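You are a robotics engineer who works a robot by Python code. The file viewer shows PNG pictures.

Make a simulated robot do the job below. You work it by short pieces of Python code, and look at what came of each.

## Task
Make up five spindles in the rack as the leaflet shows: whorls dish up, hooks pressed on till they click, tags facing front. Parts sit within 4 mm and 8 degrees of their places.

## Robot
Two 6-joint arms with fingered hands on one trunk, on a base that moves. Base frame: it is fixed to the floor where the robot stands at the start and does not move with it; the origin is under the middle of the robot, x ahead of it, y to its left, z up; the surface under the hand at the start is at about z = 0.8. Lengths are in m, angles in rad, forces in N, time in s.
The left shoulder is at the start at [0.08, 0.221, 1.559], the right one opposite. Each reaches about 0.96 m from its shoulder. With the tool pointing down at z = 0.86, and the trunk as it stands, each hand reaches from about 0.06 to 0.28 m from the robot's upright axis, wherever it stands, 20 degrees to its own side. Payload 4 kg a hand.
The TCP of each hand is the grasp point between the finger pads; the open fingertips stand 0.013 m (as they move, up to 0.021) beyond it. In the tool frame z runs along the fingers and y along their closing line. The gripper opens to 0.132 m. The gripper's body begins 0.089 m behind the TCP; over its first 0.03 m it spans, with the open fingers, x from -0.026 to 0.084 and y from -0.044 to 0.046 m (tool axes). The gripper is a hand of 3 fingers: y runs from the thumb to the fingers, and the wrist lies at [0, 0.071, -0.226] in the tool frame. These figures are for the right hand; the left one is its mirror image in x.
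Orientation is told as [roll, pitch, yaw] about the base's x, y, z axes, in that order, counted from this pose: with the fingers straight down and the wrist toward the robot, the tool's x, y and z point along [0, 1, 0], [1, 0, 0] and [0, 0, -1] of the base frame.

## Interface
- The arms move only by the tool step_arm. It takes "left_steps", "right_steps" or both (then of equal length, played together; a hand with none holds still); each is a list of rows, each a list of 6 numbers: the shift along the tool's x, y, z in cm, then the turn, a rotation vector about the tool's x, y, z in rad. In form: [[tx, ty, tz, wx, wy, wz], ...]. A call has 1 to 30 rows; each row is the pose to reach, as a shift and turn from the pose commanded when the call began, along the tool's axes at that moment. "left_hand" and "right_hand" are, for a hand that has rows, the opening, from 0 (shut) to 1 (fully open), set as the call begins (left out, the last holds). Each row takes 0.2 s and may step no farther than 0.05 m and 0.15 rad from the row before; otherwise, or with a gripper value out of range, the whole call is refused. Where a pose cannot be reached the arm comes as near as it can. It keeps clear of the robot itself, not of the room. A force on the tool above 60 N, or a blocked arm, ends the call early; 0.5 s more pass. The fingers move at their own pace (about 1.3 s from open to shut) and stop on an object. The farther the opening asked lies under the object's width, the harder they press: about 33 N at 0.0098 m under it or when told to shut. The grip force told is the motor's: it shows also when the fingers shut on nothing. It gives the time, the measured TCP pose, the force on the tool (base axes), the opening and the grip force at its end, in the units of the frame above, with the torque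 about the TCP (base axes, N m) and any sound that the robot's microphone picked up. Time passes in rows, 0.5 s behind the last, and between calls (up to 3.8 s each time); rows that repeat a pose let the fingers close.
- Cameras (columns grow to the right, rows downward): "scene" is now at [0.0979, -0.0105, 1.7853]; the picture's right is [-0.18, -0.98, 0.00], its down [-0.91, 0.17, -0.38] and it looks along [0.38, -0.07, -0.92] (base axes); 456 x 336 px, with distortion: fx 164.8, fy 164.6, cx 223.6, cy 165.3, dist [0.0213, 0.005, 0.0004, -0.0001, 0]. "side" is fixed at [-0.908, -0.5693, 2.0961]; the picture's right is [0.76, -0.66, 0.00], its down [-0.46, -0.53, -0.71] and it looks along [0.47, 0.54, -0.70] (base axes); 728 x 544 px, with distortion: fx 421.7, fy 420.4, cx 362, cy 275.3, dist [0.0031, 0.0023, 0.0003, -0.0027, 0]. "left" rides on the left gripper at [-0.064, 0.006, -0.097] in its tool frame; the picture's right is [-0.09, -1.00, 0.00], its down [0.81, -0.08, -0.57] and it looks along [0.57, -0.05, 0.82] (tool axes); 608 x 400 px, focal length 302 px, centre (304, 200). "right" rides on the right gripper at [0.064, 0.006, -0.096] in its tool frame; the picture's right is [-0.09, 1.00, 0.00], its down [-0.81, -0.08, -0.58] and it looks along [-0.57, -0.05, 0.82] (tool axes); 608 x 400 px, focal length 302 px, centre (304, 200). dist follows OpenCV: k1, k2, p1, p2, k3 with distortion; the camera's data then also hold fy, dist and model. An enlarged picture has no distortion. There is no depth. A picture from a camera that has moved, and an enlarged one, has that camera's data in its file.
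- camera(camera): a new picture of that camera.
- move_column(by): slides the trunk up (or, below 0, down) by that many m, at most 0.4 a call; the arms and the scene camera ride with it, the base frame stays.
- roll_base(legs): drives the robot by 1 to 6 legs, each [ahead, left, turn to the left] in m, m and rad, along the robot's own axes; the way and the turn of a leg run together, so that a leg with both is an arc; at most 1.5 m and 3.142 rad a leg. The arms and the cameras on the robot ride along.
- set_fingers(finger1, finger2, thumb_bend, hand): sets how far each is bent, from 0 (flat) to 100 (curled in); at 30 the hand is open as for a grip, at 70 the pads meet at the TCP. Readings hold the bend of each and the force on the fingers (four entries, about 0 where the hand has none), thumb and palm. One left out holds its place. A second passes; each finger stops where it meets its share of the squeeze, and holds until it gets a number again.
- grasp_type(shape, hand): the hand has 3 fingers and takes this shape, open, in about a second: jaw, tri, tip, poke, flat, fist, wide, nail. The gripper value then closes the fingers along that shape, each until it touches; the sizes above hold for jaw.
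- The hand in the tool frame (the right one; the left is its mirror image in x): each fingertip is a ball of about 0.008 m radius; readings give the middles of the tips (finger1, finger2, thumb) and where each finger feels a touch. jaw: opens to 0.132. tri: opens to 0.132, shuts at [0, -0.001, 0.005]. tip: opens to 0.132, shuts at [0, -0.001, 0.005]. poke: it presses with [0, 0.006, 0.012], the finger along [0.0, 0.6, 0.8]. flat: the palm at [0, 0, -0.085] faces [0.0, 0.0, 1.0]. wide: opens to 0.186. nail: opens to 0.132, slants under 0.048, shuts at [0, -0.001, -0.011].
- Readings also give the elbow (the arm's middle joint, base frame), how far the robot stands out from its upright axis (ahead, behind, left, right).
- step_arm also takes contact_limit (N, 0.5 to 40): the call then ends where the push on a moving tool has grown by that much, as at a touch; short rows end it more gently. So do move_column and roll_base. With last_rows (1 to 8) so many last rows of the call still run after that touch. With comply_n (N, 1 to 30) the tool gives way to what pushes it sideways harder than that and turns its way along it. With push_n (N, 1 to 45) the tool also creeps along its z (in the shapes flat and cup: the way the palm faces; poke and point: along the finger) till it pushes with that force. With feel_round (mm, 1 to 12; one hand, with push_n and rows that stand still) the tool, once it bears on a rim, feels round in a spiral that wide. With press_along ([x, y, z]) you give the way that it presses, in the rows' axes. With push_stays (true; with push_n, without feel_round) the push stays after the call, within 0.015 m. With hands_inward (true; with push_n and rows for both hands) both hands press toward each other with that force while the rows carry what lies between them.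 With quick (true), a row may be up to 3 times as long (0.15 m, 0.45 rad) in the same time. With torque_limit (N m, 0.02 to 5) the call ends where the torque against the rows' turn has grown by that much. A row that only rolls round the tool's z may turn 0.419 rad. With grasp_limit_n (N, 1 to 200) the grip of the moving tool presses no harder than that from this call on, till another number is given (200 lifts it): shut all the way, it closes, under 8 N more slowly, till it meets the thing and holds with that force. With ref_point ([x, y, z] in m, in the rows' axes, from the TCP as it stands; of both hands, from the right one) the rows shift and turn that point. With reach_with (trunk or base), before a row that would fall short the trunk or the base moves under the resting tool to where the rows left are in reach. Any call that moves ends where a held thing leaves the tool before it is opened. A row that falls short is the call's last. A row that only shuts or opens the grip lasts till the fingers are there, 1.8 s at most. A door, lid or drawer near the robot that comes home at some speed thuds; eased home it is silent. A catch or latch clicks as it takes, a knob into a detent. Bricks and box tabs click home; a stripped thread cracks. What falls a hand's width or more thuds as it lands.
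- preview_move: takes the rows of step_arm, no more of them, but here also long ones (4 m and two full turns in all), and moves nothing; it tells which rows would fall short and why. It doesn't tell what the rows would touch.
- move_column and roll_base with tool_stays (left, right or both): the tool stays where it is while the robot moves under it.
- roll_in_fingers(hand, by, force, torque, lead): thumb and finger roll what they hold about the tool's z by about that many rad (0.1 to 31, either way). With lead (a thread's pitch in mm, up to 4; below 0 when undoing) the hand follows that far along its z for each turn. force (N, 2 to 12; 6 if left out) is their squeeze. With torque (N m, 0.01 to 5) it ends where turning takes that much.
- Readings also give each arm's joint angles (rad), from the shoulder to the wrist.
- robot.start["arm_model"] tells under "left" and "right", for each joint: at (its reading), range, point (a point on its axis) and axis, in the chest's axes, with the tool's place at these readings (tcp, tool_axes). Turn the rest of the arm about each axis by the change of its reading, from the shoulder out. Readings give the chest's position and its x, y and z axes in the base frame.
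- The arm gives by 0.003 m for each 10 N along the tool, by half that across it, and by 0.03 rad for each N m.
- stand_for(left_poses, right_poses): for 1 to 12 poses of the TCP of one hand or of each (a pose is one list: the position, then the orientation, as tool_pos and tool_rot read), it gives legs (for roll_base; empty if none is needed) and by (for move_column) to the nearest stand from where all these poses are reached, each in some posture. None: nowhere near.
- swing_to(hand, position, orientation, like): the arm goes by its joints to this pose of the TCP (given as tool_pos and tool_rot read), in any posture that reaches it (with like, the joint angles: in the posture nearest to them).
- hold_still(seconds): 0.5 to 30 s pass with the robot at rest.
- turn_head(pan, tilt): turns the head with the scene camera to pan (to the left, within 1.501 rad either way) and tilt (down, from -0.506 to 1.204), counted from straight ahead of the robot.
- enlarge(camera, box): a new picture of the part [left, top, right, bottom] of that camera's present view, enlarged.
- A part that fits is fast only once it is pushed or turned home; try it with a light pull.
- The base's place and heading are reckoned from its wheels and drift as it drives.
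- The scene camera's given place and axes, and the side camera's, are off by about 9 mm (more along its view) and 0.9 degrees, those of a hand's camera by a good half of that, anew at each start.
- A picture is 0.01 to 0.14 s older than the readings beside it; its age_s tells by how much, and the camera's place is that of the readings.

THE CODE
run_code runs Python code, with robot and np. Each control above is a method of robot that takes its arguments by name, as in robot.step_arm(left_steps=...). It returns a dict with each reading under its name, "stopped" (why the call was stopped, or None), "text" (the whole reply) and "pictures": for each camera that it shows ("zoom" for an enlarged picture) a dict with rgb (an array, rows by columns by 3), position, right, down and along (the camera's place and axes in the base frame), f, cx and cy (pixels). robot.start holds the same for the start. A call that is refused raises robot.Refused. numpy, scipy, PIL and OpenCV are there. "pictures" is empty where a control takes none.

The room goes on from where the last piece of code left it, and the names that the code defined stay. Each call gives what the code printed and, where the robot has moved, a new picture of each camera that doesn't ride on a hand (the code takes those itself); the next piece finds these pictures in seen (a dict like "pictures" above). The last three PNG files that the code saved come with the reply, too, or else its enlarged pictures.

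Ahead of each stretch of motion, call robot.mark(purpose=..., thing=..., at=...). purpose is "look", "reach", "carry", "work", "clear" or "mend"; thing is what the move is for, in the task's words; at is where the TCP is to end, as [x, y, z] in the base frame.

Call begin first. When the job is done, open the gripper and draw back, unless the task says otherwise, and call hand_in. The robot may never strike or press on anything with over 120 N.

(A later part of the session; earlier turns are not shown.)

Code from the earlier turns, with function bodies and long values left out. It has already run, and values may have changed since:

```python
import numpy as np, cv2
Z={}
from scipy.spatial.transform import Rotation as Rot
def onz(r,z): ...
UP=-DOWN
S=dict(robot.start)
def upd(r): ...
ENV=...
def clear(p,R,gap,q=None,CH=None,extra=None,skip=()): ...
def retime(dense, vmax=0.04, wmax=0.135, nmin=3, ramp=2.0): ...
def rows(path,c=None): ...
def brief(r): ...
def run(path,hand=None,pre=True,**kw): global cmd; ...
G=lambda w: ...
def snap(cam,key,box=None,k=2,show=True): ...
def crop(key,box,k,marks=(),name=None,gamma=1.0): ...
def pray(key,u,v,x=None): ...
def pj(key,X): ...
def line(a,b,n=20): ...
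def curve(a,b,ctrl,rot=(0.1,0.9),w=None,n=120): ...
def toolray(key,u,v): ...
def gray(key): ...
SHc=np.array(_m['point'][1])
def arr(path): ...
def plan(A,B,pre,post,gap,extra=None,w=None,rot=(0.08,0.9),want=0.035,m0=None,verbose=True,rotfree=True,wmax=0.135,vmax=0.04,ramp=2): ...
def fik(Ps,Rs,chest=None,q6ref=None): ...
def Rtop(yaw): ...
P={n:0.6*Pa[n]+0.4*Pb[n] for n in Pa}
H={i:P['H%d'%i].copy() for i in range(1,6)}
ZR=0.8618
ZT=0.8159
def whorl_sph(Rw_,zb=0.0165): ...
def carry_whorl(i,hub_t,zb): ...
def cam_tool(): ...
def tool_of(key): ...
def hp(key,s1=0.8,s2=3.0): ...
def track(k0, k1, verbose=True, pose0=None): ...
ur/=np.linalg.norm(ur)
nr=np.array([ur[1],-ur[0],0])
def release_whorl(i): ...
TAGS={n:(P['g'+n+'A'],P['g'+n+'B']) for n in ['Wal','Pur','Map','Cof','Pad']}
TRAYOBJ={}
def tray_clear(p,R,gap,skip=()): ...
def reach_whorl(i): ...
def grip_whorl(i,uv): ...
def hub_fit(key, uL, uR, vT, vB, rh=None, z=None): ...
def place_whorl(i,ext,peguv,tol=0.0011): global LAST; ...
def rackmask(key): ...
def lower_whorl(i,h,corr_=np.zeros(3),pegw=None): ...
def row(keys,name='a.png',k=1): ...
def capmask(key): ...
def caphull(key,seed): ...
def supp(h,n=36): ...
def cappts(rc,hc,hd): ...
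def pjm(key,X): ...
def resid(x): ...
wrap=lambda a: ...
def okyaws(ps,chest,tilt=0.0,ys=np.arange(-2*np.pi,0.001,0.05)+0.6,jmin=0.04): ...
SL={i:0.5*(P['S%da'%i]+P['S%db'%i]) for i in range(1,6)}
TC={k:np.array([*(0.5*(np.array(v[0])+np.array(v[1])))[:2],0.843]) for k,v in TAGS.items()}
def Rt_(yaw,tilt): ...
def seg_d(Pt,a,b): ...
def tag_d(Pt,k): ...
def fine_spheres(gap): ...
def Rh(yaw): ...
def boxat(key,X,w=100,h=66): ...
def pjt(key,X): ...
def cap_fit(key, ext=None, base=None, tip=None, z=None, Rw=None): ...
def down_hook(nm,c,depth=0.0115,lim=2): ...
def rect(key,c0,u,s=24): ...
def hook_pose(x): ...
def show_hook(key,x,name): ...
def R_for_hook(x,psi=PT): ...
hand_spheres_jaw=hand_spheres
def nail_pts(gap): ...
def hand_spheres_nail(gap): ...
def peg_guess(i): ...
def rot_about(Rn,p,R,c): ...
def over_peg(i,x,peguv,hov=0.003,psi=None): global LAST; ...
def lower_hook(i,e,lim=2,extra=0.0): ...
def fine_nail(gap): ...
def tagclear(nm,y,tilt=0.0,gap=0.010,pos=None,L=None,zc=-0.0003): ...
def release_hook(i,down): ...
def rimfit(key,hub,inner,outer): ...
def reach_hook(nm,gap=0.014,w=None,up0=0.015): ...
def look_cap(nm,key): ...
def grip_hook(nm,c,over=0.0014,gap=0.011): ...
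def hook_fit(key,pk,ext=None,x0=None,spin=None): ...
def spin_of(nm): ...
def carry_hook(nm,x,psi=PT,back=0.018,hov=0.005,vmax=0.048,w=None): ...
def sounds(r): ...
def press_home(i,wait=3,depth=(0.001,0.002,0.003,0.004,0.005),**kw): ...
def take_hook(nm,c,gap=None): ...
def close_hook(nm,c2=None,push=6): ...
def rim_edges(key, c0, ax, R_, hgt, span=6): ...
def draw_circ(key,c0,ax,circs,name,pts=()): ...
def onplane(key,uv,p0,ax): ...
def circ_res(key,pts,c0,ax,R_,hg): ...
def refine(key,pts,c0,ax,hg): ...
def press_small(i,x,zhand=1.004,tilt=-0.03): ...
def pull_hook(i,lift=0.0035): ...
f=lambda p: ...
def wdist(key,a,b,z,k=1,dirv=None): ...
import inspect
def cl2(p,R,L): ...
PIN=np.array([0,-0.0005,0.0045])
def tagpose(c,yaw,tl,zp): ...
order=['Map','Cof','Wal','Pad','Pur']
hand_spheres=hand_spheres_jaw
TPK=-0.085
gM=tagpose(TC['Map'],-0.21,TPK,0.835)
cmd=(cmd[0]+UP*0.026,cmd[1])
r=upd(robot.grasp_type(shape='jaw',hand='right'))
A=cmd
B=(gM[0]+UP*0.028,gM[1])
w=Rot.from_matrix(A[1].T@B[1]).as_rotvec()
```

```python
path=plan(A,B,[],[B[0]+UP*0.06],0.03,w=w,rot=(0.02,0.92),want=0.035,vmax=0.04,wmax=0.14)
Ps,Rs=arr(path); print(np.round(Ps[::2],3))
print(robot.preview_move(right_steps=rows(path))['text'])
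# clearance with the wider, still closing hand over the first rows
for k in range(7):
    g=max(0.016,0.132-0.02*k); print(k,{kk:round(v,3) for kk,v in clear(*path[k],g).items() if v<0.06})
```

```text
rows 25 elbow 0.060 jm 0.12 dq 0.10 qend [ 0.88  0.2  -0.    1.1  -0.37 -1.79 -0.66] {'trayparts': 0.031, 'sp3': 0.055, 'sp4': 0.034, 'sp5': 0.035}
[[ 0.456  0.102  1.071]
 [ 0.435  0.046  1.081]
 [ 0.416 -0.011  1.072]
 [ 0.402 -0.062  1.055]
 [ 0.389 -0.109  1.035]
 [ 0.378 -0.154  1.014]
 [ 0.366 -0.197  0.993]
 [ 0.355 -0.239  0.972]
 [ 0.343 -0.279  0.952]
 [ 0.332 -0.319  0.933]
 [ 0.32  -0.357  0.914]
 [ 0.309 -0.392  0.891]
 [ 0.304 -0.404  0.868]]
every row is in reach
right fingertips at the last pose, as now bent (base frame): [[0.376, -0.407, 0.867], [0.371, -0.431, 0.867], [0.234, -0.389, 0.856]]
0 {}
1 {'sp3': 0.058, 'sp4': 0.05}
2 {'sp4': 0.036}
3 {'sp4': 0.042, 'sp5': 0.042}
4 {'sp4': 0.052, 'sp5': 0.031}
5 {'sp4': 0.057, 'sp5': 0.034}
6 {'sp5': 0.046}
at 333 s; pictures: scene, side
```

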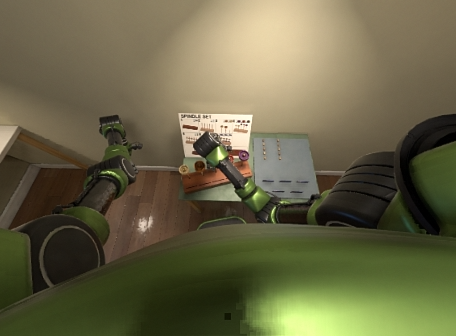

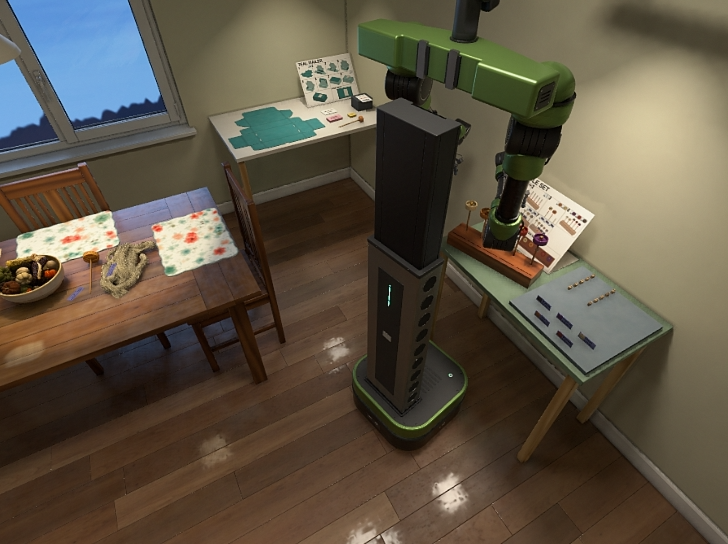

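```python
snap('side','tagsA',box=[520,285,620,360],k=1.5)
r=run(path,hand=G(0.016))
print(S['right_fingertips'])
snap('right','m0',k=2,show=False)
def mk(key,Xs,col='red',r=2): return [(*pj(key,X),r,col) for X in Xs]
crop('m0',(0,0,608,400),2,marks=mk('m0',list(TAGS['Map'])+[TAGS['Map'][0]-UP*0.027,TAGS['Map'][1]-UP*0.027]),name='m0.png')
```

```text
t=339.4 stopped: None pos [ 0.3055 -0.4043  0.8676] d(mm) [1.1 0.1 0.1] dR [-0.001  0.001  0.004] F [0.7, 0.0, 0.5] T [0.01, 0.03, -0.02] gap 0.0151 grip 0.0
    ["right joints allow a turn about the tool's z of: [3.84, -2.269]"]
[[0.0119, 0.0164, 0.0052], [-0.0117, 0.0166, 0.0053], [0.0002, -0.0172, 0.0038]]
at 339 s; pictures: scene, side, tagsA.png, m0.png
```

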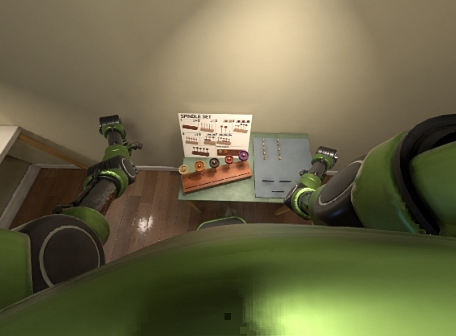

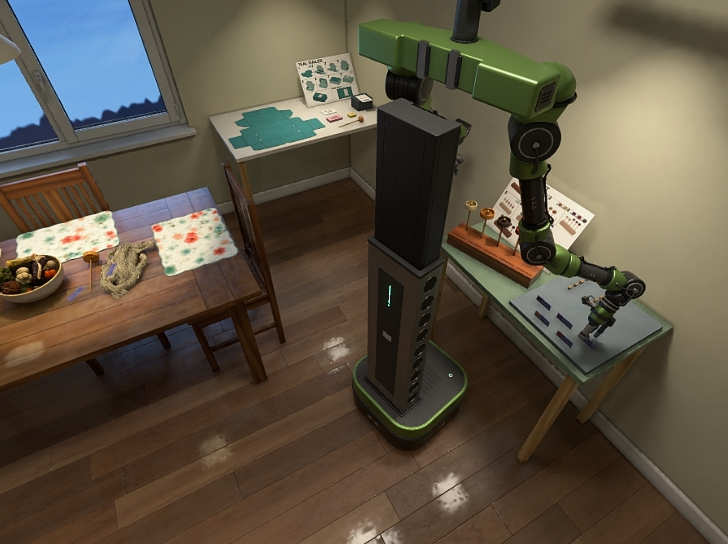

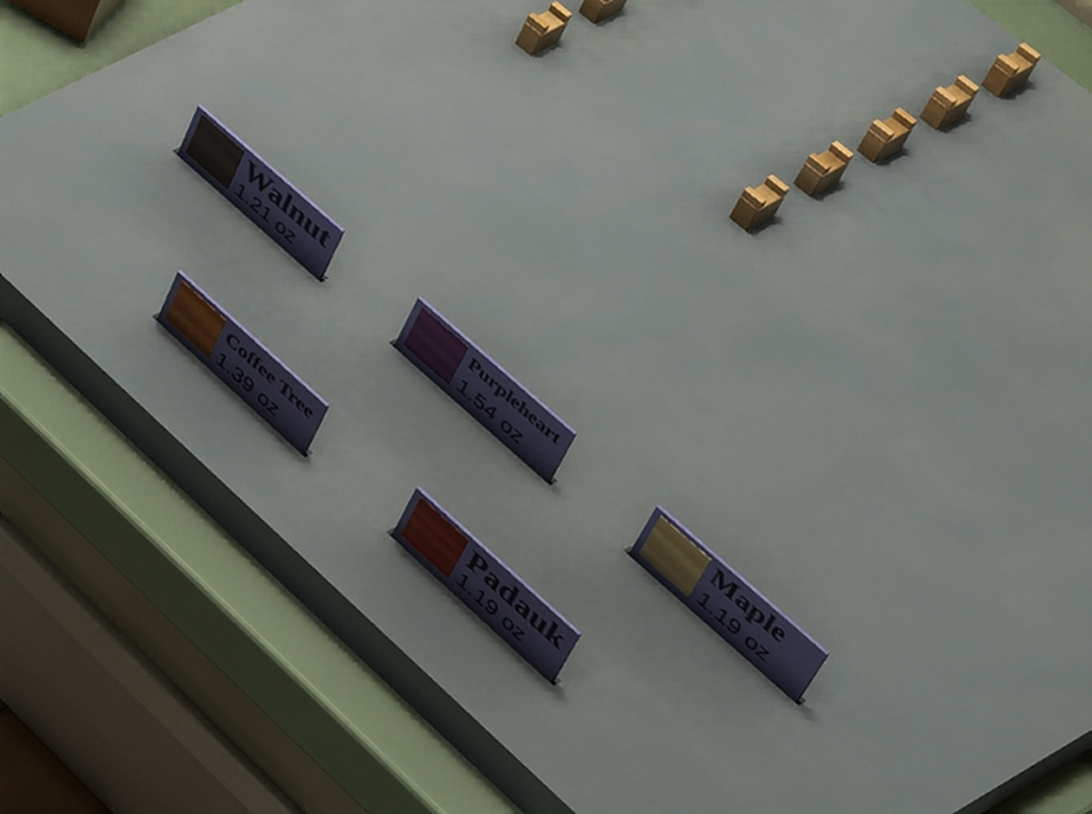

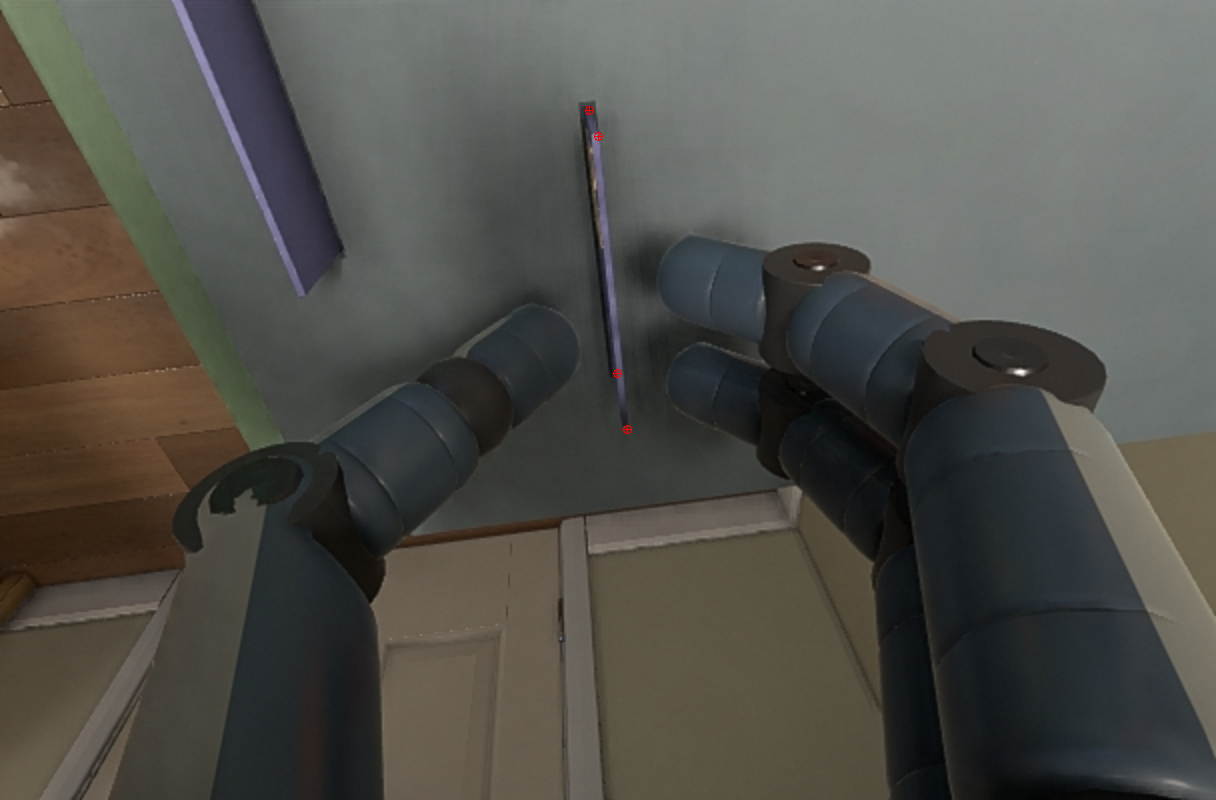

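```python
snap('right','m0a',box=boxat('m0',TAGS['Map'][0]-UP*0.005),k=1.5)
snap('right','m0b',box=boxat('m0',TAGS['Map'][1]-UP*0.005),k=1.5)
print(pj('m0a',TAGS['Map'][0])*1.5,pj('m0b',TAGS['Map'][1])*1.5)
```

```text
[466.97   328.6795] [464.797  354.3868]
at 339 s; pictures: m0a.png, m0b.png
```

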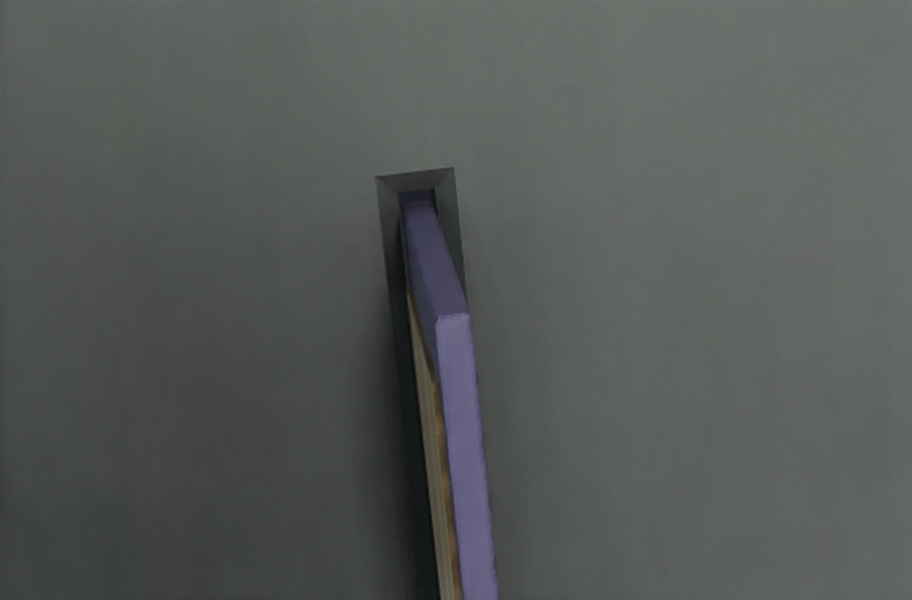

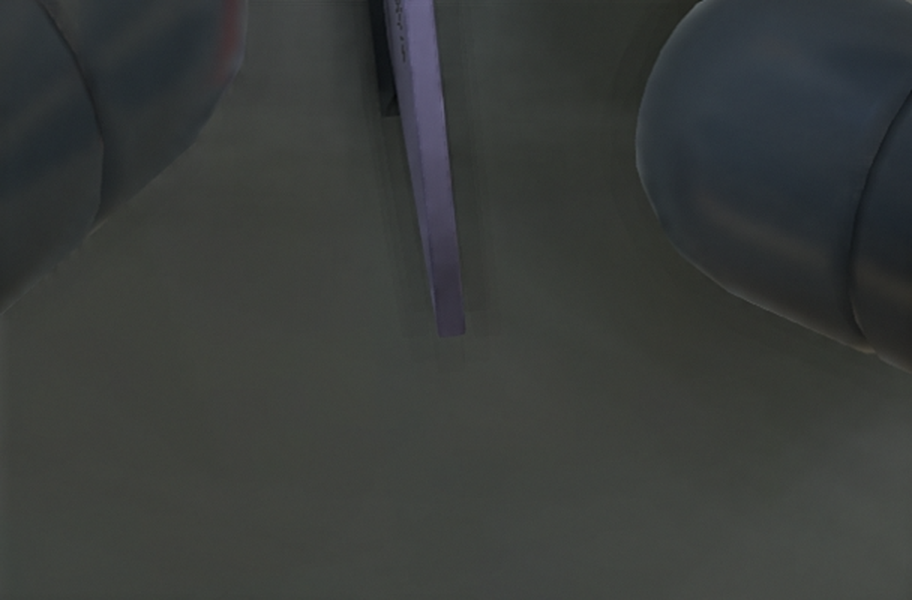

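```python
def tag_in_cmd(ka,ua,kb,ub,z=0.843):
    # top corners from rays in the tool frame, using the commanded pose of that moment
    p,R=Z[ka]['cmd']; out=[]
    for k,uv in ((ka,ua),(kb,ub)):
        o,d=toolray(k,*uv); out.append(onz((p+R@o,R@d),z))
    a,b=out; return a,b,(a+b)/2,np.arctan2(-(a-b)[0],(a-b)[1]),np.linalg.norm(a-b)
a,b,c,yw,L=tag_in_cmd('m0a',(453,315),'m0b',(452,336)); print(a,b,c,yw,L,TC['Map'])
print([onz(pray(k,*uv),0.843) for k,uv in (('m0a',(453,315)),('m0b',(452,336)))])
print('slot near end',[np.round(onz((cmd[0]+cmd[1]@o,cmd[1]@d),ZT),4) for o,d in (toolray('m0a',376,177),toolray('m0a',454,167),toolray('m0a',398,193),toolray('m0a',435,189))])
# fingertip check of the camera calibration
print(pjt('m0',np.array(S['right_fingertips'])))
```

```text
[ 0.3122 -0.3703  0.843 ] [ 0.2972 -0.4385  0.843 ] [ 0.3047 -0.4044  0.843 ] -0.21693736130274255 0.0698516945428799 [ 0.3043 -0.4044  0.843 ]
[array([ 0.3112, -0.3697,  0.843 ]), array([ 0.2966, -0.437 ,  0.843 ])]
slot near end [array([ 0.3107, -0.3686,  0.8159]), array([ 0.3145, -0.3694,  0.8159]), array([ 0.3115, -0.3696,  0.8159]), array([ 0.3133, -0.37  ,  0.8159])]
[[705.9017 280.3187]
 [708.0118 386.6751]
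 [534.3479 355.4547]]
at 339 s; pictures: none, as the robot has not moved
```

```python
def pick_down(c,yaw,name,lim=3):
    g=tagpose(c,yaw,TPK,0.835); A=cmd
    robot.mark(purpose='reach',thing=name,at=list(map(float,g[0])))
    path=retime(curve(A,g,[g[0]+UP*min(0.02,(A[0]-g[0])[2]*0.75)],rot=(0,0.6)),vmax=0.012,ramp=1)
    r=run(path)
    r=run([cmd],hand=0,grasp_limit_n=lim)
    print(S['right_fingertips'],S['right_finger forces'],S.get('right_touch')); return r
pick_down(c,-0.214,'maple tag')
snap('right','m1',k=2)
```

```text
t=340.6 stopped: None pos [ 0.3033 -0.4053  0.8394] d(mm) [-1.5 -0.9 -0.1] dR [ 0.004  0.002 -0.001] F [0.5, 0.0, 0.5] T [0.01, 0.02, 0.01] gap 0.0151 grip 0.1
    ["right joints allow a turn about the tool's z of: [3.84, -2.269]"]
t=341.7 stopped: None pos [ 0.3031 -0.4051  0.8394] d(mm) [-1.7 -0.7 -0.1] dR [ 0.004  0.002 -0.001] F [-0.2, 1.0, 0.3] T [-0.01, 0.02, 0.03] gap 0.0 grip 3.0
    ["right joints allow a turn about the tool's z of: [3.84, -2.269]"]
[[0.0122, 0.0082, 0.0054], [-0.0116, 0.0075, 0.0061], [-0.0001, -0.0076, 0.0039]] [1.7, 2.0, 0.0, 0.1, 3.6, 0.1] [[0.0122, 0.0015, 0.0055], [-0.012, 0.0006, 0.0049], [0.0001, -0.0001, 0.0055]]
at 342 s; pictures: scene, side, m1.png
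```

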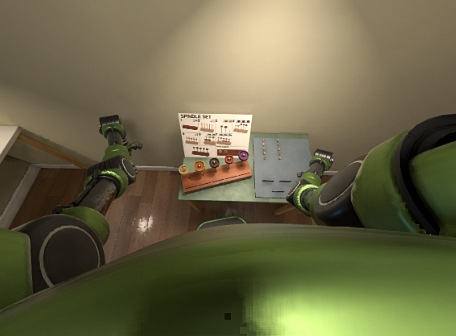

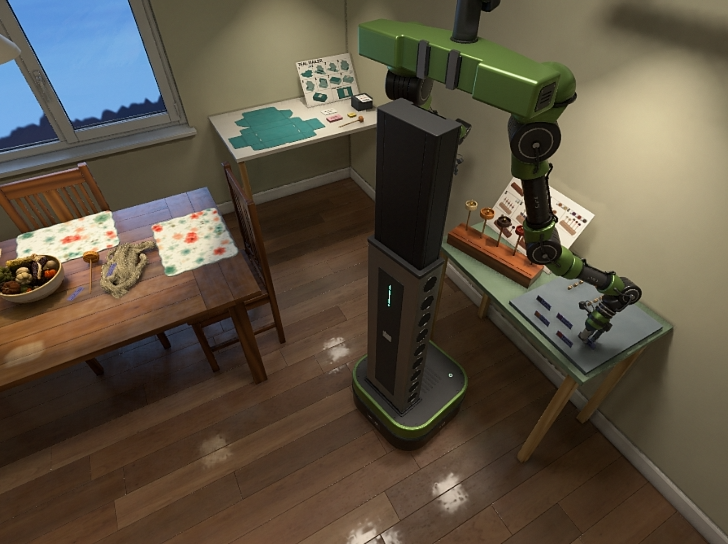

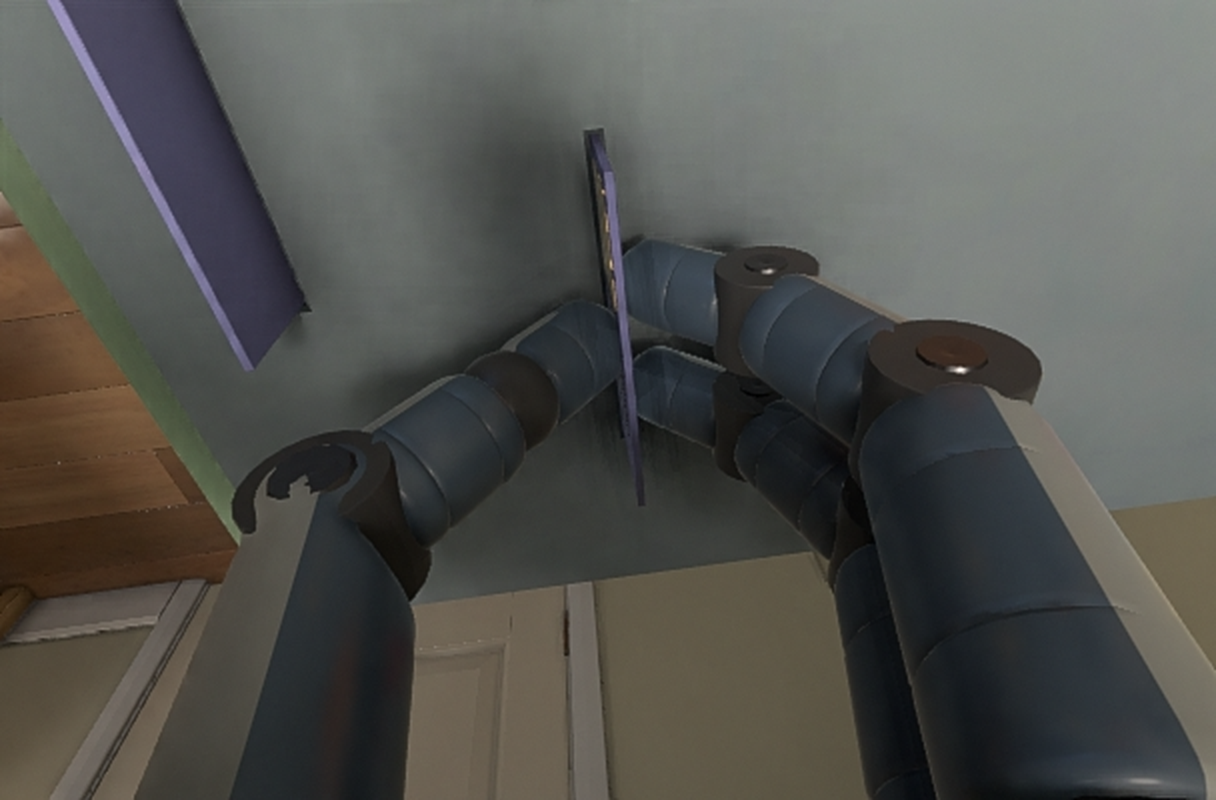

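```python
TPL={1:-0.19,2:-0.21,3:-0.21,4:-0.2,5:-0.22}
hv=tagpose(SL[1],0.07,TPL[1],0.881+0.014)
robot.mark(purpose='carry',thing='maple tag',at=list(map(float,hv[0]-UP*0.014)))
A=cmd
r=run([(A[0]+UP*z,A[1]) for z in (0.002,0.006,0.012,0.02,0.026)])
print(S['right_fingertips'],S['right_finger forces'],S.get('right_touch'))
snap('right','m2',k=2)
snap('side','m2s',box=[560,310,620,355],k=1.2)
```

```text
t=343.3 stopped: None pos [ 0.3042 -0.4049  0.8645] d(mm) [-0.6 -0.5 -1. ] dR [ 0.002  0.003 -0.001] F [-0.7, 0.1, 0.1] T [0.0, 0.03, 0.01] gap 0.0 grip 2.7
    ["right joints allow a turn about the tool's z of: [3.84, -2.269]"]
[[0.0122, 0.0082, 0.0054], [-0.0116, 0.0075, 0.0061], [-0.0001, -0.0068, 0.0048]] [2.3, 2.4, 0.1, 0.0, 4.7, 0.1] [[0.0114, 0.0029, 0.0048], [-0.0113, 0.0004, 0.0052], [-0.0004, 0.0005, 0.0045]]
at 343 s; pictures: scene, side, m2.png, m2s.png
```

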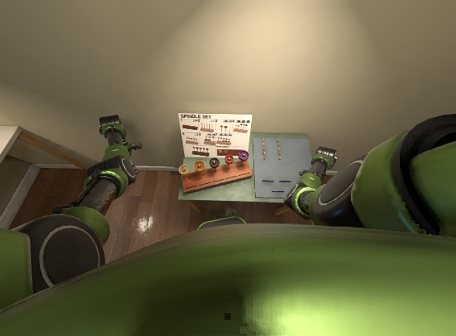

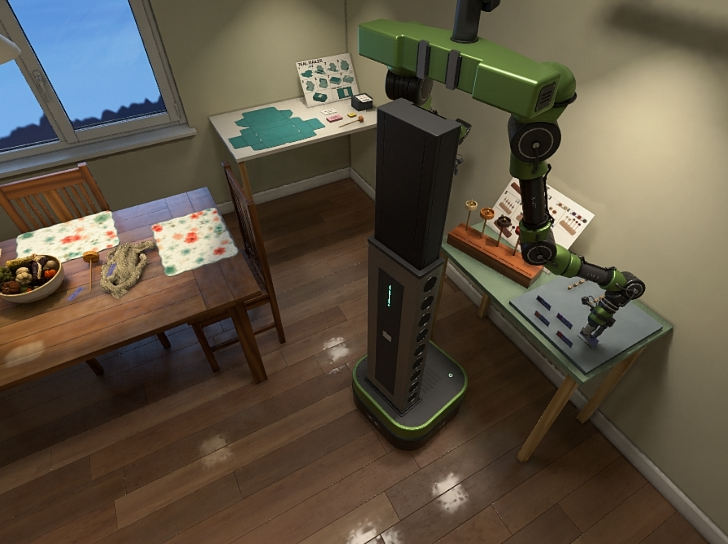

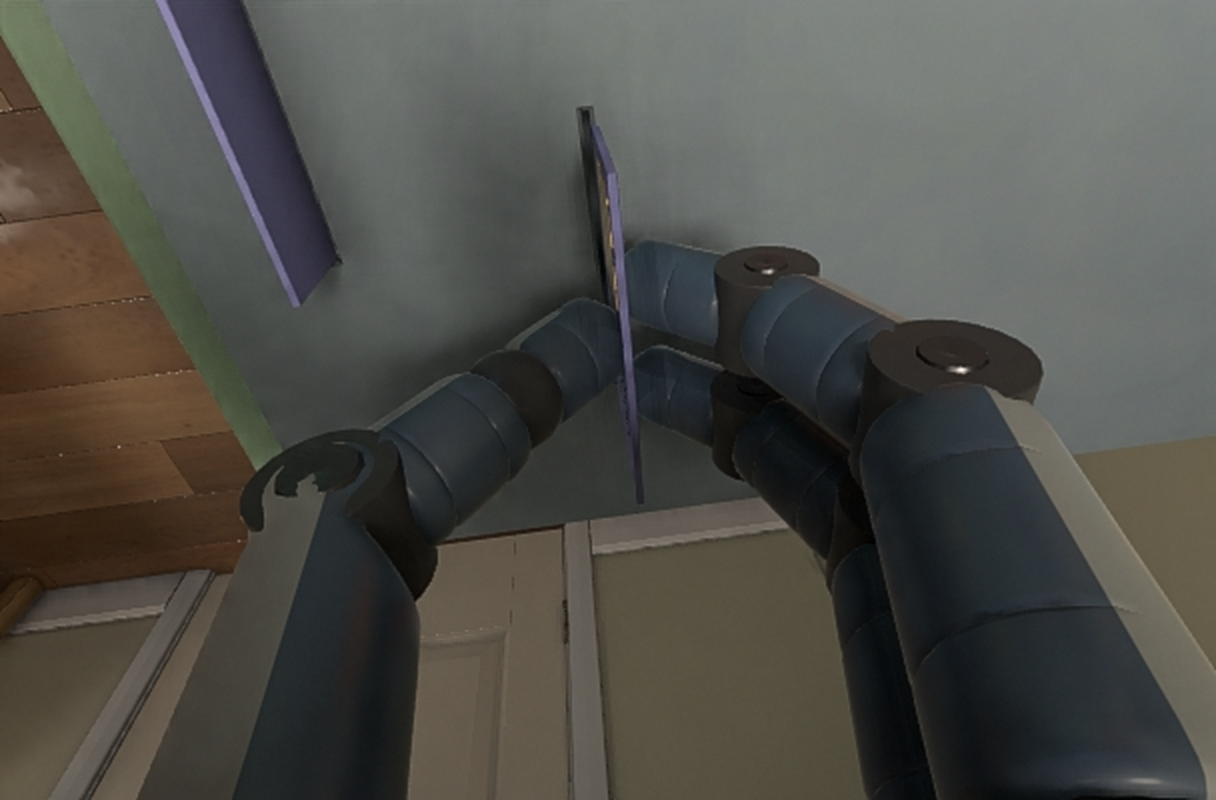

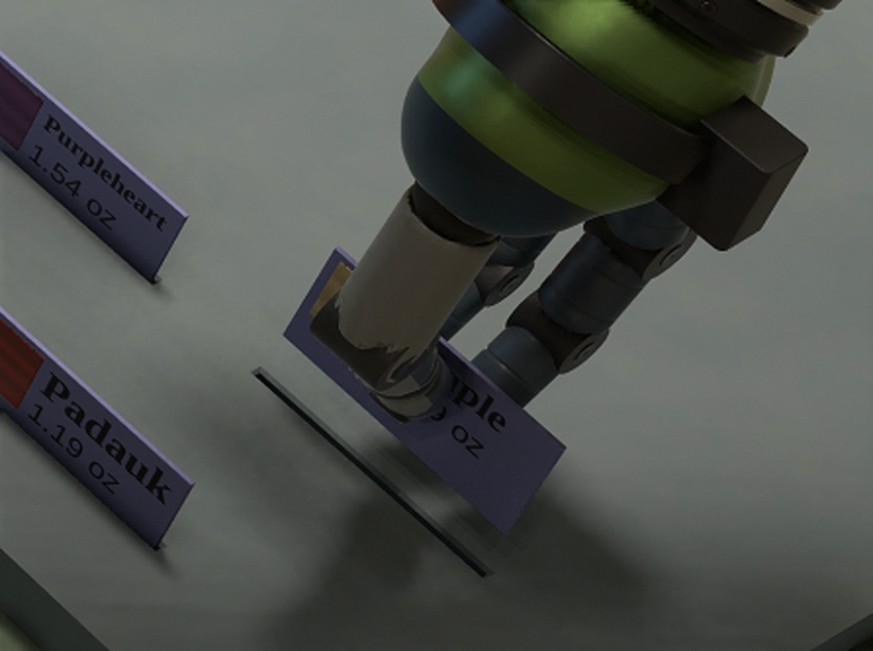

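```python
p,R=cmd; n_=np.array([np.cos(-0.214),np.sin(-0.214),0]); p0=p+R@np.array([0,0.0004,0.005])
for uv in [(337,247),(283,334),(565,447),(508,535),(255,370),(490,574)]:
    o,d=pray('m2s',*uv); X=o+d*((p0-o)@n_)/(d@n_); print(uv,np.round(X,4),'tool',np.round(R.T@(X-p),4))
snap('right','m2a',box=[255,45,355,111],k=1.5)
snap('right','m2b',box=[268,200,368,266],k=1.5)
```

```text
(337, 247) [ 0.3133 -0.3692  0.8682] tool [ 0.0362  0.001  -0.0026]
(283, 334) [ 0.3134 -0.3686  0.8317] tool [ 0.0368 -0.0021  0.0338]
(565, 447) [ 0.2985 -0.4372  0.8673] tool [-0.0333  0.001  -0.0017]
(508, 535) [ 0.2985 -0.4373  0.8308] tool [-0.0335 -0.0021  0.0346]
(255, 370) [ 0.3137 -0.3672  0.8148] tool [ 0.0383 -0.0035  0.0506]
(490, 574) [ 0.2982 -0.4387  0.816 ] tool [-0.0349 -0.0034  0.0494]
at 343 s; pictures: m2a.png, m2b.png
```

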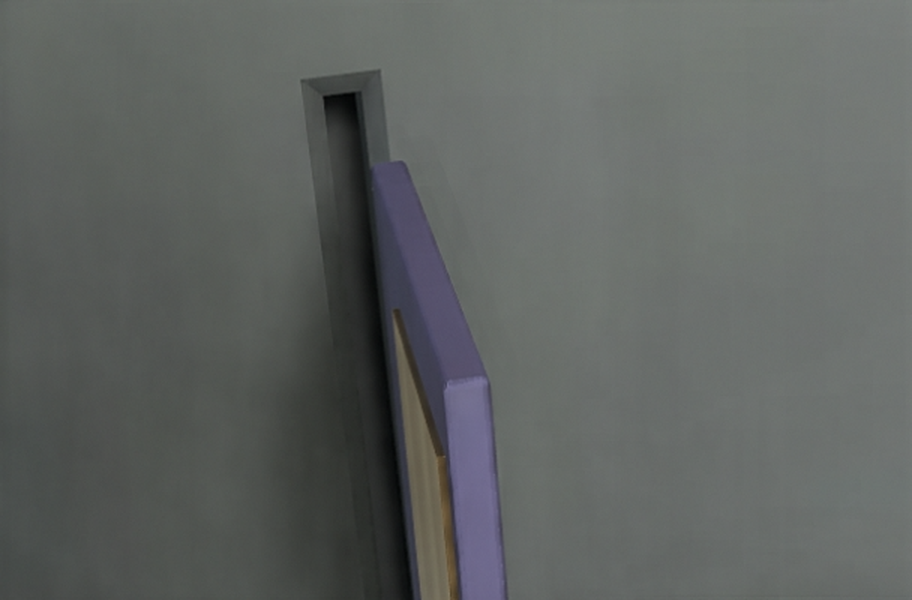

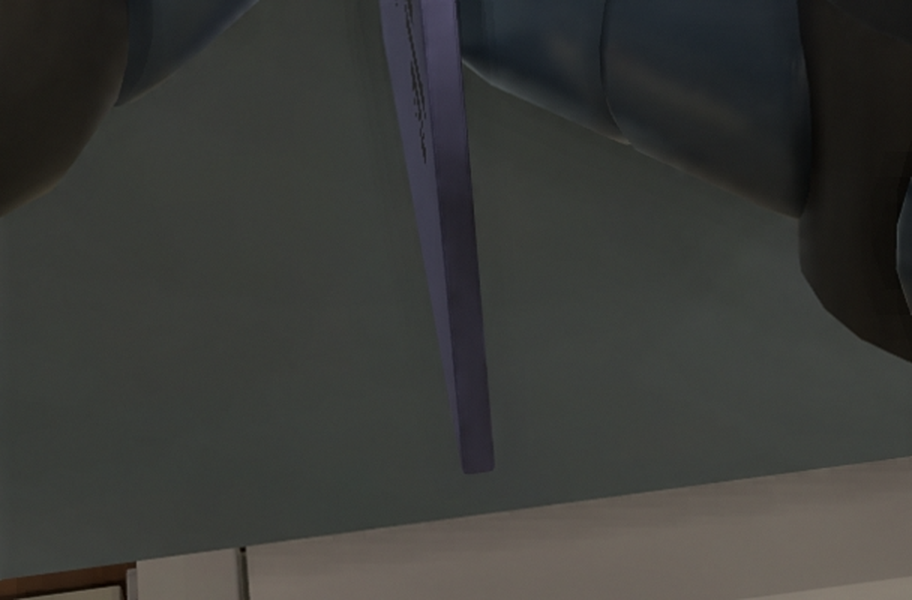

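```python
from scipy.optimize import least_squares
TH=0.0365; TL=0.070
def tag_fit(obs,prior=None):
    # obs: dict corner->(key,(u,v)); corners nt,nb,ft in the tool frame (x along the tag, z down)
    loc={'nt':[TL/2,0,0],'nb':[TL/2,0,TH],'ft':[-TL/2,0,0],'fb':[-TL/2,0,TH]}
    x0=np.array([0.001,0.001,-0.0025,0.085,0,0]) if prior is None else prior
    def pts(x): Rm=Rot.from_rotvec(x[3:]).as_matrix(); return {k:x[:3]+Rm@np.array(v) for k,v in loc.items()}
    def res(x):
        Q=pts(x); e=[]
        for k,(key,uv) in obs.items():
            o,d=toolray(key,*uv); v=Q[k]-o; e+=list((v-d*(v@d))/0.0001)
        return np.array(e+list((x-x0)/[0.002,0.003,0.0012,0.2,0.02,0.05]))
    s=least_squares(res,x0); return s.x,pts(s.x),np.abs(s.fun).max()
x,Qt,e=tag_fit({'nt':('m2a',(466,379)),'nb':('m2a',(389,163)),'ft':('m2b',(479,471))}); print(np.round(x,4),{k:np.round(v*1000,1) for k,v in Qt.items()},e)
def tag_extra(Qt): return np.array([[*(Qt['nb']*t+Qt['fb']*(1-t)),0.002] for t in (0,.25,.5,.75,1)]+[[*Qt['nt'],0.002],[*Qt['ft'],0.002]])
def hover_for(i,Qt,tl,h):
    # tool pose that has the tag's lower edge level, along the slot, h above its middle
    a,b=P['S%da'%i],P['S%db'%i]; u=ur.copy() if len(ur)==3 else np.array([*ur,0]); R=Rt_(np.arctan2(-u[0],u[1]),tl)
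    e=R@(Qt['nb']-Qt['fb']); e/=np.linalg.norm(e); ax=np.cross(e,u); R=Rot.from_rotvec(ax).as_matrix()@R
    return SL[i]+UP*h-R@((Qt['nb']+Qt['fb'])/2),R
hv=hover_for(1,Qt,TPL[1],0.007); print(hv[0],ur)
print({k:round(v*1000,1) for k,v in cl2(*hv,hand_spheres(0.002)).items() if v<0.03})
A=cmd; nr3=np.array([nr[0],nr[1],0])
path=plan(A,hv,[A[0]+UP*0.06],[hv[0]+UP*0.035-nr3*0.03,hv[0]+UP*0.02],0.002,extra=tag_extra(Qt),want=0.025,vmax=0.04)
Ps,Rs=arr(path); print(np.round(Ps[::2],3))
```

```text
[-0.0004  0.0011 -0.0028  0.0882  0.0006  0.0096] {'nt': array([34.6,  1.4, -2.9]), 'nb': array([34.6, -1.8, 33.5]), 'ft': array([-35.4,   0.8,  -2.8]), 'fb': array([-35.4,  -2.4,  33.5])} 0.7212186234541742
[0.38   0.2712 0.902 ] [-0.0696  0.9976  0.    ]
{'sh1': 16.9, 'wh1': 7.2, 'rack': 25.1}
rows 20 elbow 0.032 jm 0.11 dq 0.16 qend [-0.83  0.33  0.    1.04  0.34 -1.74  0.74] {'rack': 0.019, 'trayparts': 0.017, 'sp1': 0.017, 'sp2': 0.023, 'sp3': 0.043, 'sp4': 0.059}
[[ 0.306 -0.402  0.874]
 [ 0.318 -0.346  0.897]
 [ 0.328 -0.267  0.903]
 [ 0.333 -0.187  0.904]
 [ 0.336 -0.108  0.905]
 [ 0.338 -0.028  0.907]
 [ 0.341  0.052  0.91 ]
 [ 0.347  0.131  0.913]
 [ 0.357  0.21   0.917]
 [ 0.378  0.269  0.91 ]]
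at 343 s; pictures: none, as the robot has not moved
```

```python
def tag_path_clear(path,Qt,skip=()):
    D=[cmd]+list(path); dense=[q for a,b in zip(D[:-1],D[1:]) for q in line(a,b,6)]
    L=np.vstack([hand_spheres(0.002),tag_extra(Qt)]); o={}
    for p,R in dense:
        Pt=p+L[:,:3]@R.T
        for k,f in TRAYOBJ.items():
            if k not in skip: o[k]=min(o.get(k,9),float((f(Pt)-L[:,3]).min()))
        for k,v in cl2(p,R,L).items():
            if k!='rack': o[k]=min(o.get(k,9),v)
        o['rack']=min(o.get('rack',9),float((ENV['rack'](Pt)-L[:,3]).min()))
    return {k:round(v*1000,1) for k,v in o.items() if v<0.035}
TRAYOBJ.pop('tagMap',None)
path=plan(A,hv,[A[0]+UP*0.07,A[0]+UP*0.07],[hv[0]+UP*0.035-nr3*0.03,hv[0]+UP*0.02-nr3*0.008],0.002,extra=tag_extra(Qt),want=0.025,vmax=0.04)
cl=tag_path_clear(path,Qt); print(cl)
assert min(v for k,v in cl.items() if k.startswith('tag'))>12 and min(v for k,v in cl.items() if k.startswith('wh'))>5
r=run(path)
print(S['right_fingertips'],S['right_finger forces'])
snap('right','m3',k=2,show=False)
crop('m3',(0,0,608,400),2,marks=mk('m3',[P['S1a'],P['S1b']]),name='m3.png')
snap('right','m3a',box=[255,45,355,111],k=1.5)
```

```text
rows 21 elbow 0.031 jm 0.11 dq 0.18 qend [-0.83  0.33  0.    1.04  0.34 -1.74  0.74] {'rack': 0.019, 'trayparts': 0.024, 'sp1': 0.017, 'sp2': 0.023, 'sp3': 0.041, 'sp4': 0.058}
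{'tagWal': 28.7, 'tagPur': 29.0, 'sh1': 16.9, 'wh1': 7.1, 'wh2': 25.8, 'rack': 4.7}
t=348.4 stopped: None pos [0.3803 0.2733 0.9018] d(mm) [ 0.3  2.1 -0.2] dR [-0.002 -0.001  0.001] F [1.5, 0.2, -0.2] T [-0.01, 0.02, -0.02] gap 0.0 grip 3.2
    ["right joints allow a turn about the tool's z of: [2.094, -3.84]"]
[[0.0122, 0.0082, 0.0054], [-0.0127, 0.0062, 0.0058], [-0.0001, -0.0068, 0.0048]] [2.1, 2.3, 0.0, 0.2, 4.4, 0.0]
at 348 s; pictures: scene, side, m3.png, m3a.png
```

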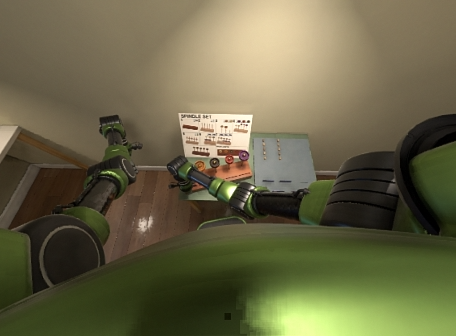

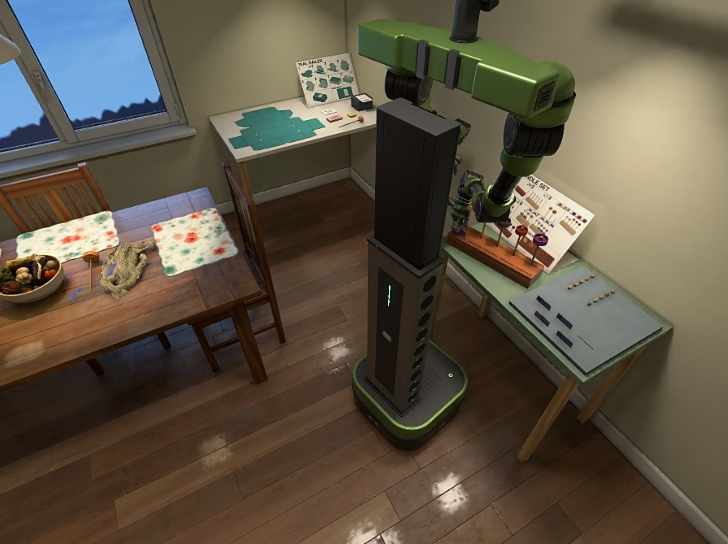

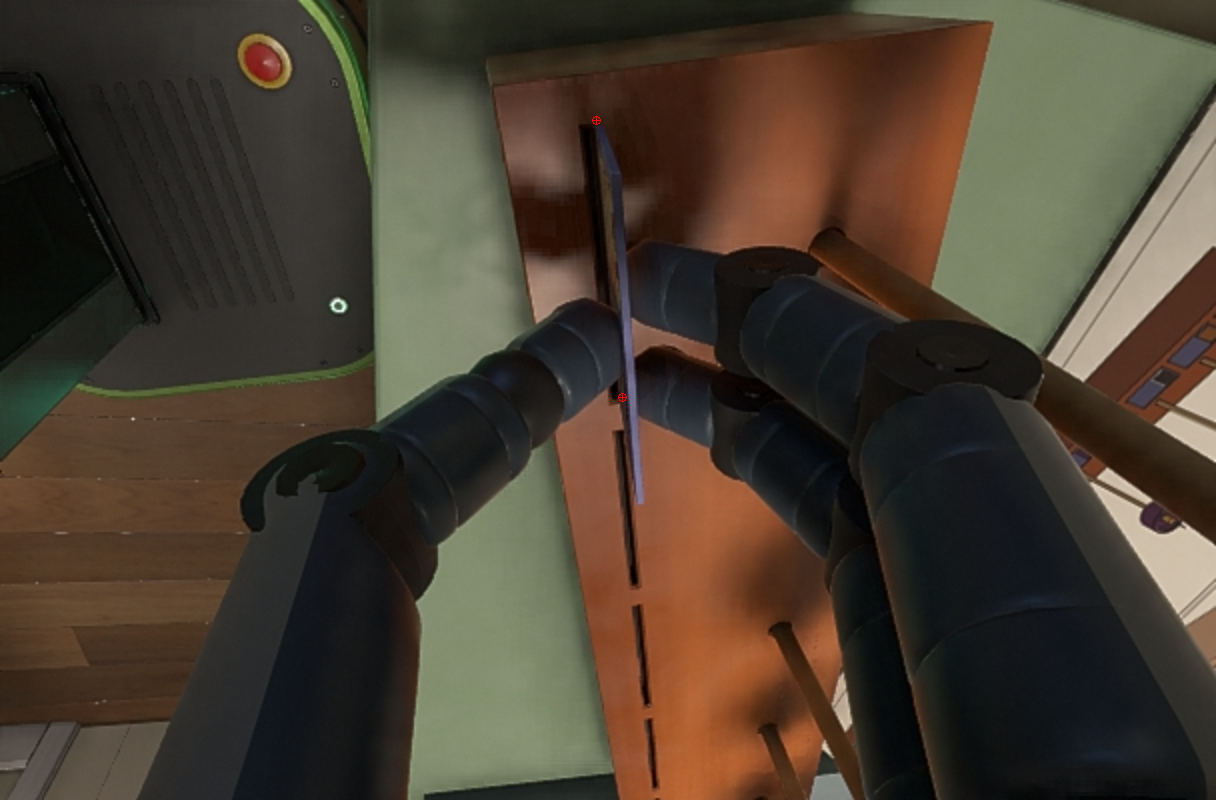

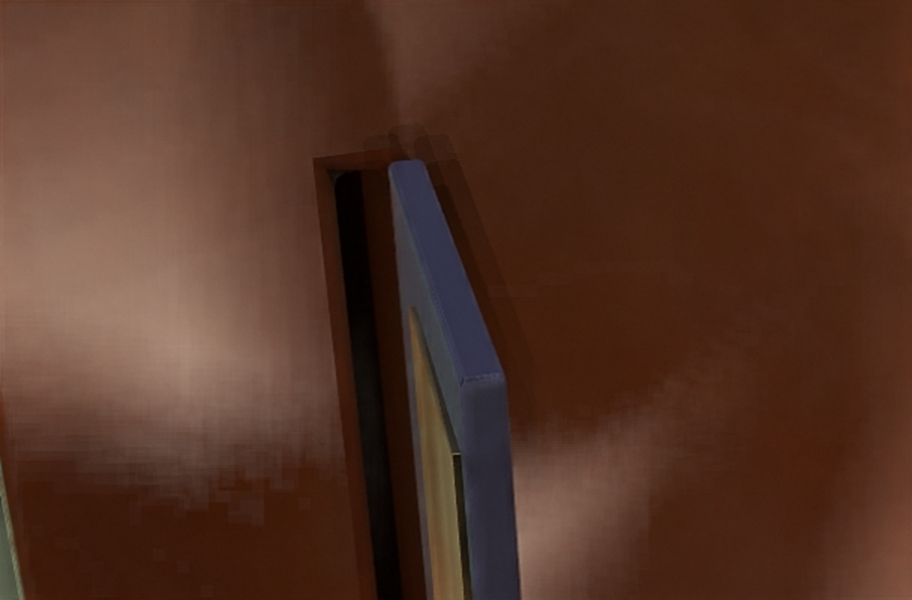

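```python
snap('right','m3b',box=[268,190,368,256],k=1.5,show=False)
crop('m3b',(0,0,608,400),1.5,gamma=0.6,name='m3b.png')
crop('m3a',(180,70,340,180),6,gamma=0.5,name='m3c.png')
```

```text
at 348 s; pictures: m3b.png, m3c.png
```

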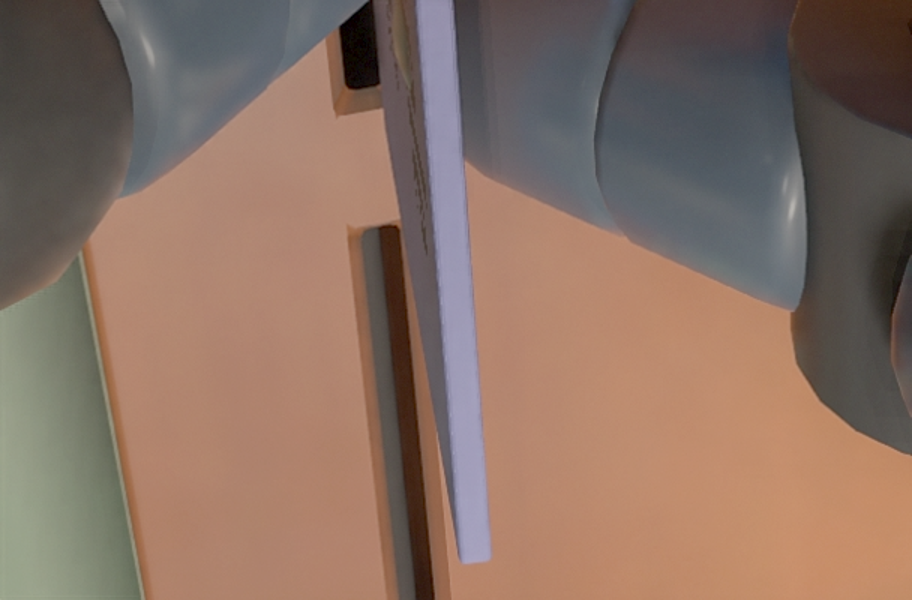

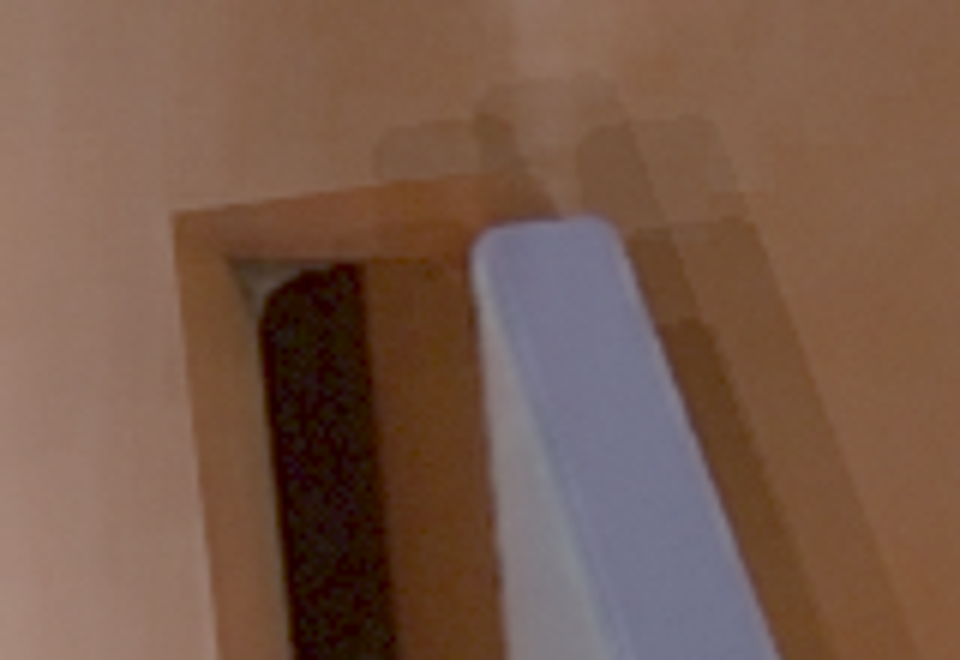

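```python
x,Qt,e=tag_fit({'nt':('m3a',(482,376)),'nb':('m3a',(406,161)),'ft':('m3b',(476,561))},prior=x); print(np.round(x,4),{k:np.round(v*1000,1) for k,v in Qt.items()},e)
def wray(key,uv):
    p,R=Z[key]['cmd']; o,d=toolray(key,*uv); return p+R@o,R@d
def slot_err(ka,ua,kb,ub,Qt,dz=0):
    a=onz(wray(ka,ua),ZR+dz); b=onz(wray(kb,ub),ZR+dz); u=(a-b)/np.linalg.norm(a-b); n=np.array([u[1],-u[0],0])
    a2=a+n*0.00215; b2=b+n*0.00215; p,R=Z[ka]['cmd']; nb=p+R@Qt['nb']; fb=p+R@Qt['fb']
    print('len %.1f yaw %.3f'%(np.linalg.norm(a-b)*1000,np.arctan2(-u[0],u[1])),'near: gap to outer end %.1f, across %.1f, h %.1f | far: gap %.1f across %.1f h %.1f'%tuple(1000*np.array([(a2-nb)@u,(nb-a2)@n,nb[2]-ZR,(fb-b2)@u,(fb-b2)@n,fb[2]-ZR])))
    return (a2+b2)/2,u,n
sc,su,sn=slot_err('m3a',(313.3,158.8),'m3b',(337,117),Qt); print(sc,SL[1])
print(onz(wray('m3b',(347,230)),ZR))
```

```text
[-0.0004  0.0013 -0.0027  0.0824 -0.0004  0.0193] {'nt': array([34.6,  2. , -2.7]), 'nb': array([34.6, -1. , 33.7]), 'ft': array([-35.4,   0.6,  -2.8]), 'fb': array([-35.4,  -2.4,  33.6])} 0.19466085328156457
len 73.1 yaw 0.067 near: gap to outer end -0.7, across 1.1, h 6.9 | far: gap 3.8 across 0.6 h 6.9
[0.3841 0.2688 0.8618] [0.3843 0.2711 0.8617]
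[0.3848 0.2233 0.8618]
at 348 s; pictures: none, as the robot has not moved
```

```python
def aim(sc,su,Qt,h,base=None):
    p,R=cmd if base is None else base
    e=R@(Qt['nb']-Qt['fb']); e/=np.linalg.norm(e); R2=Rot.from_rotvec(np.cross(e,su)).as_matrix()@R
    return sc+UP*h-R2@((Qt['nb']+Qt['fb'])/2),R2
B=aim(sc,su,Qt,0.002); A=cmd; print(np.round((B[0]-A[0])*1000,1))
r=run([(A[0]+(B[0]-A[0])*np.array([f,f,g]),B[1]) for f,g in ((0.6,0.3),(1,0.7),(1,1))])
snap('right','m4a',box=[255,45,355,111],k=1.5,show=False); snap('right','m4b',box=[268,190,368,256],k=1.5,show=False)
crop('m4a',(0,0,608,400),1.5,gamma=0.6,name='m4a.png'); crop('m4b',(0,0,608,400),1.5,gamma=0.6,name='m4b.png')
```

```text
[-0.7 -2.3 -4.9]
t=349.4 stopped: None pos [0.3784 0.2687 0.8969] d(mm) [-1.  -0.2 -0.3] dR [-0.001 -0.001 -0.006] F [-0.3, -0.2, 0.2] T [0.01, 0.03, 0.0] gap 0.0 grip 2.9
    ["right joints allow a turn about the tool's z of: [2.094, -3.84]"]
at 349 s; pictures: scene, side, m4a.png, m4b.png
```

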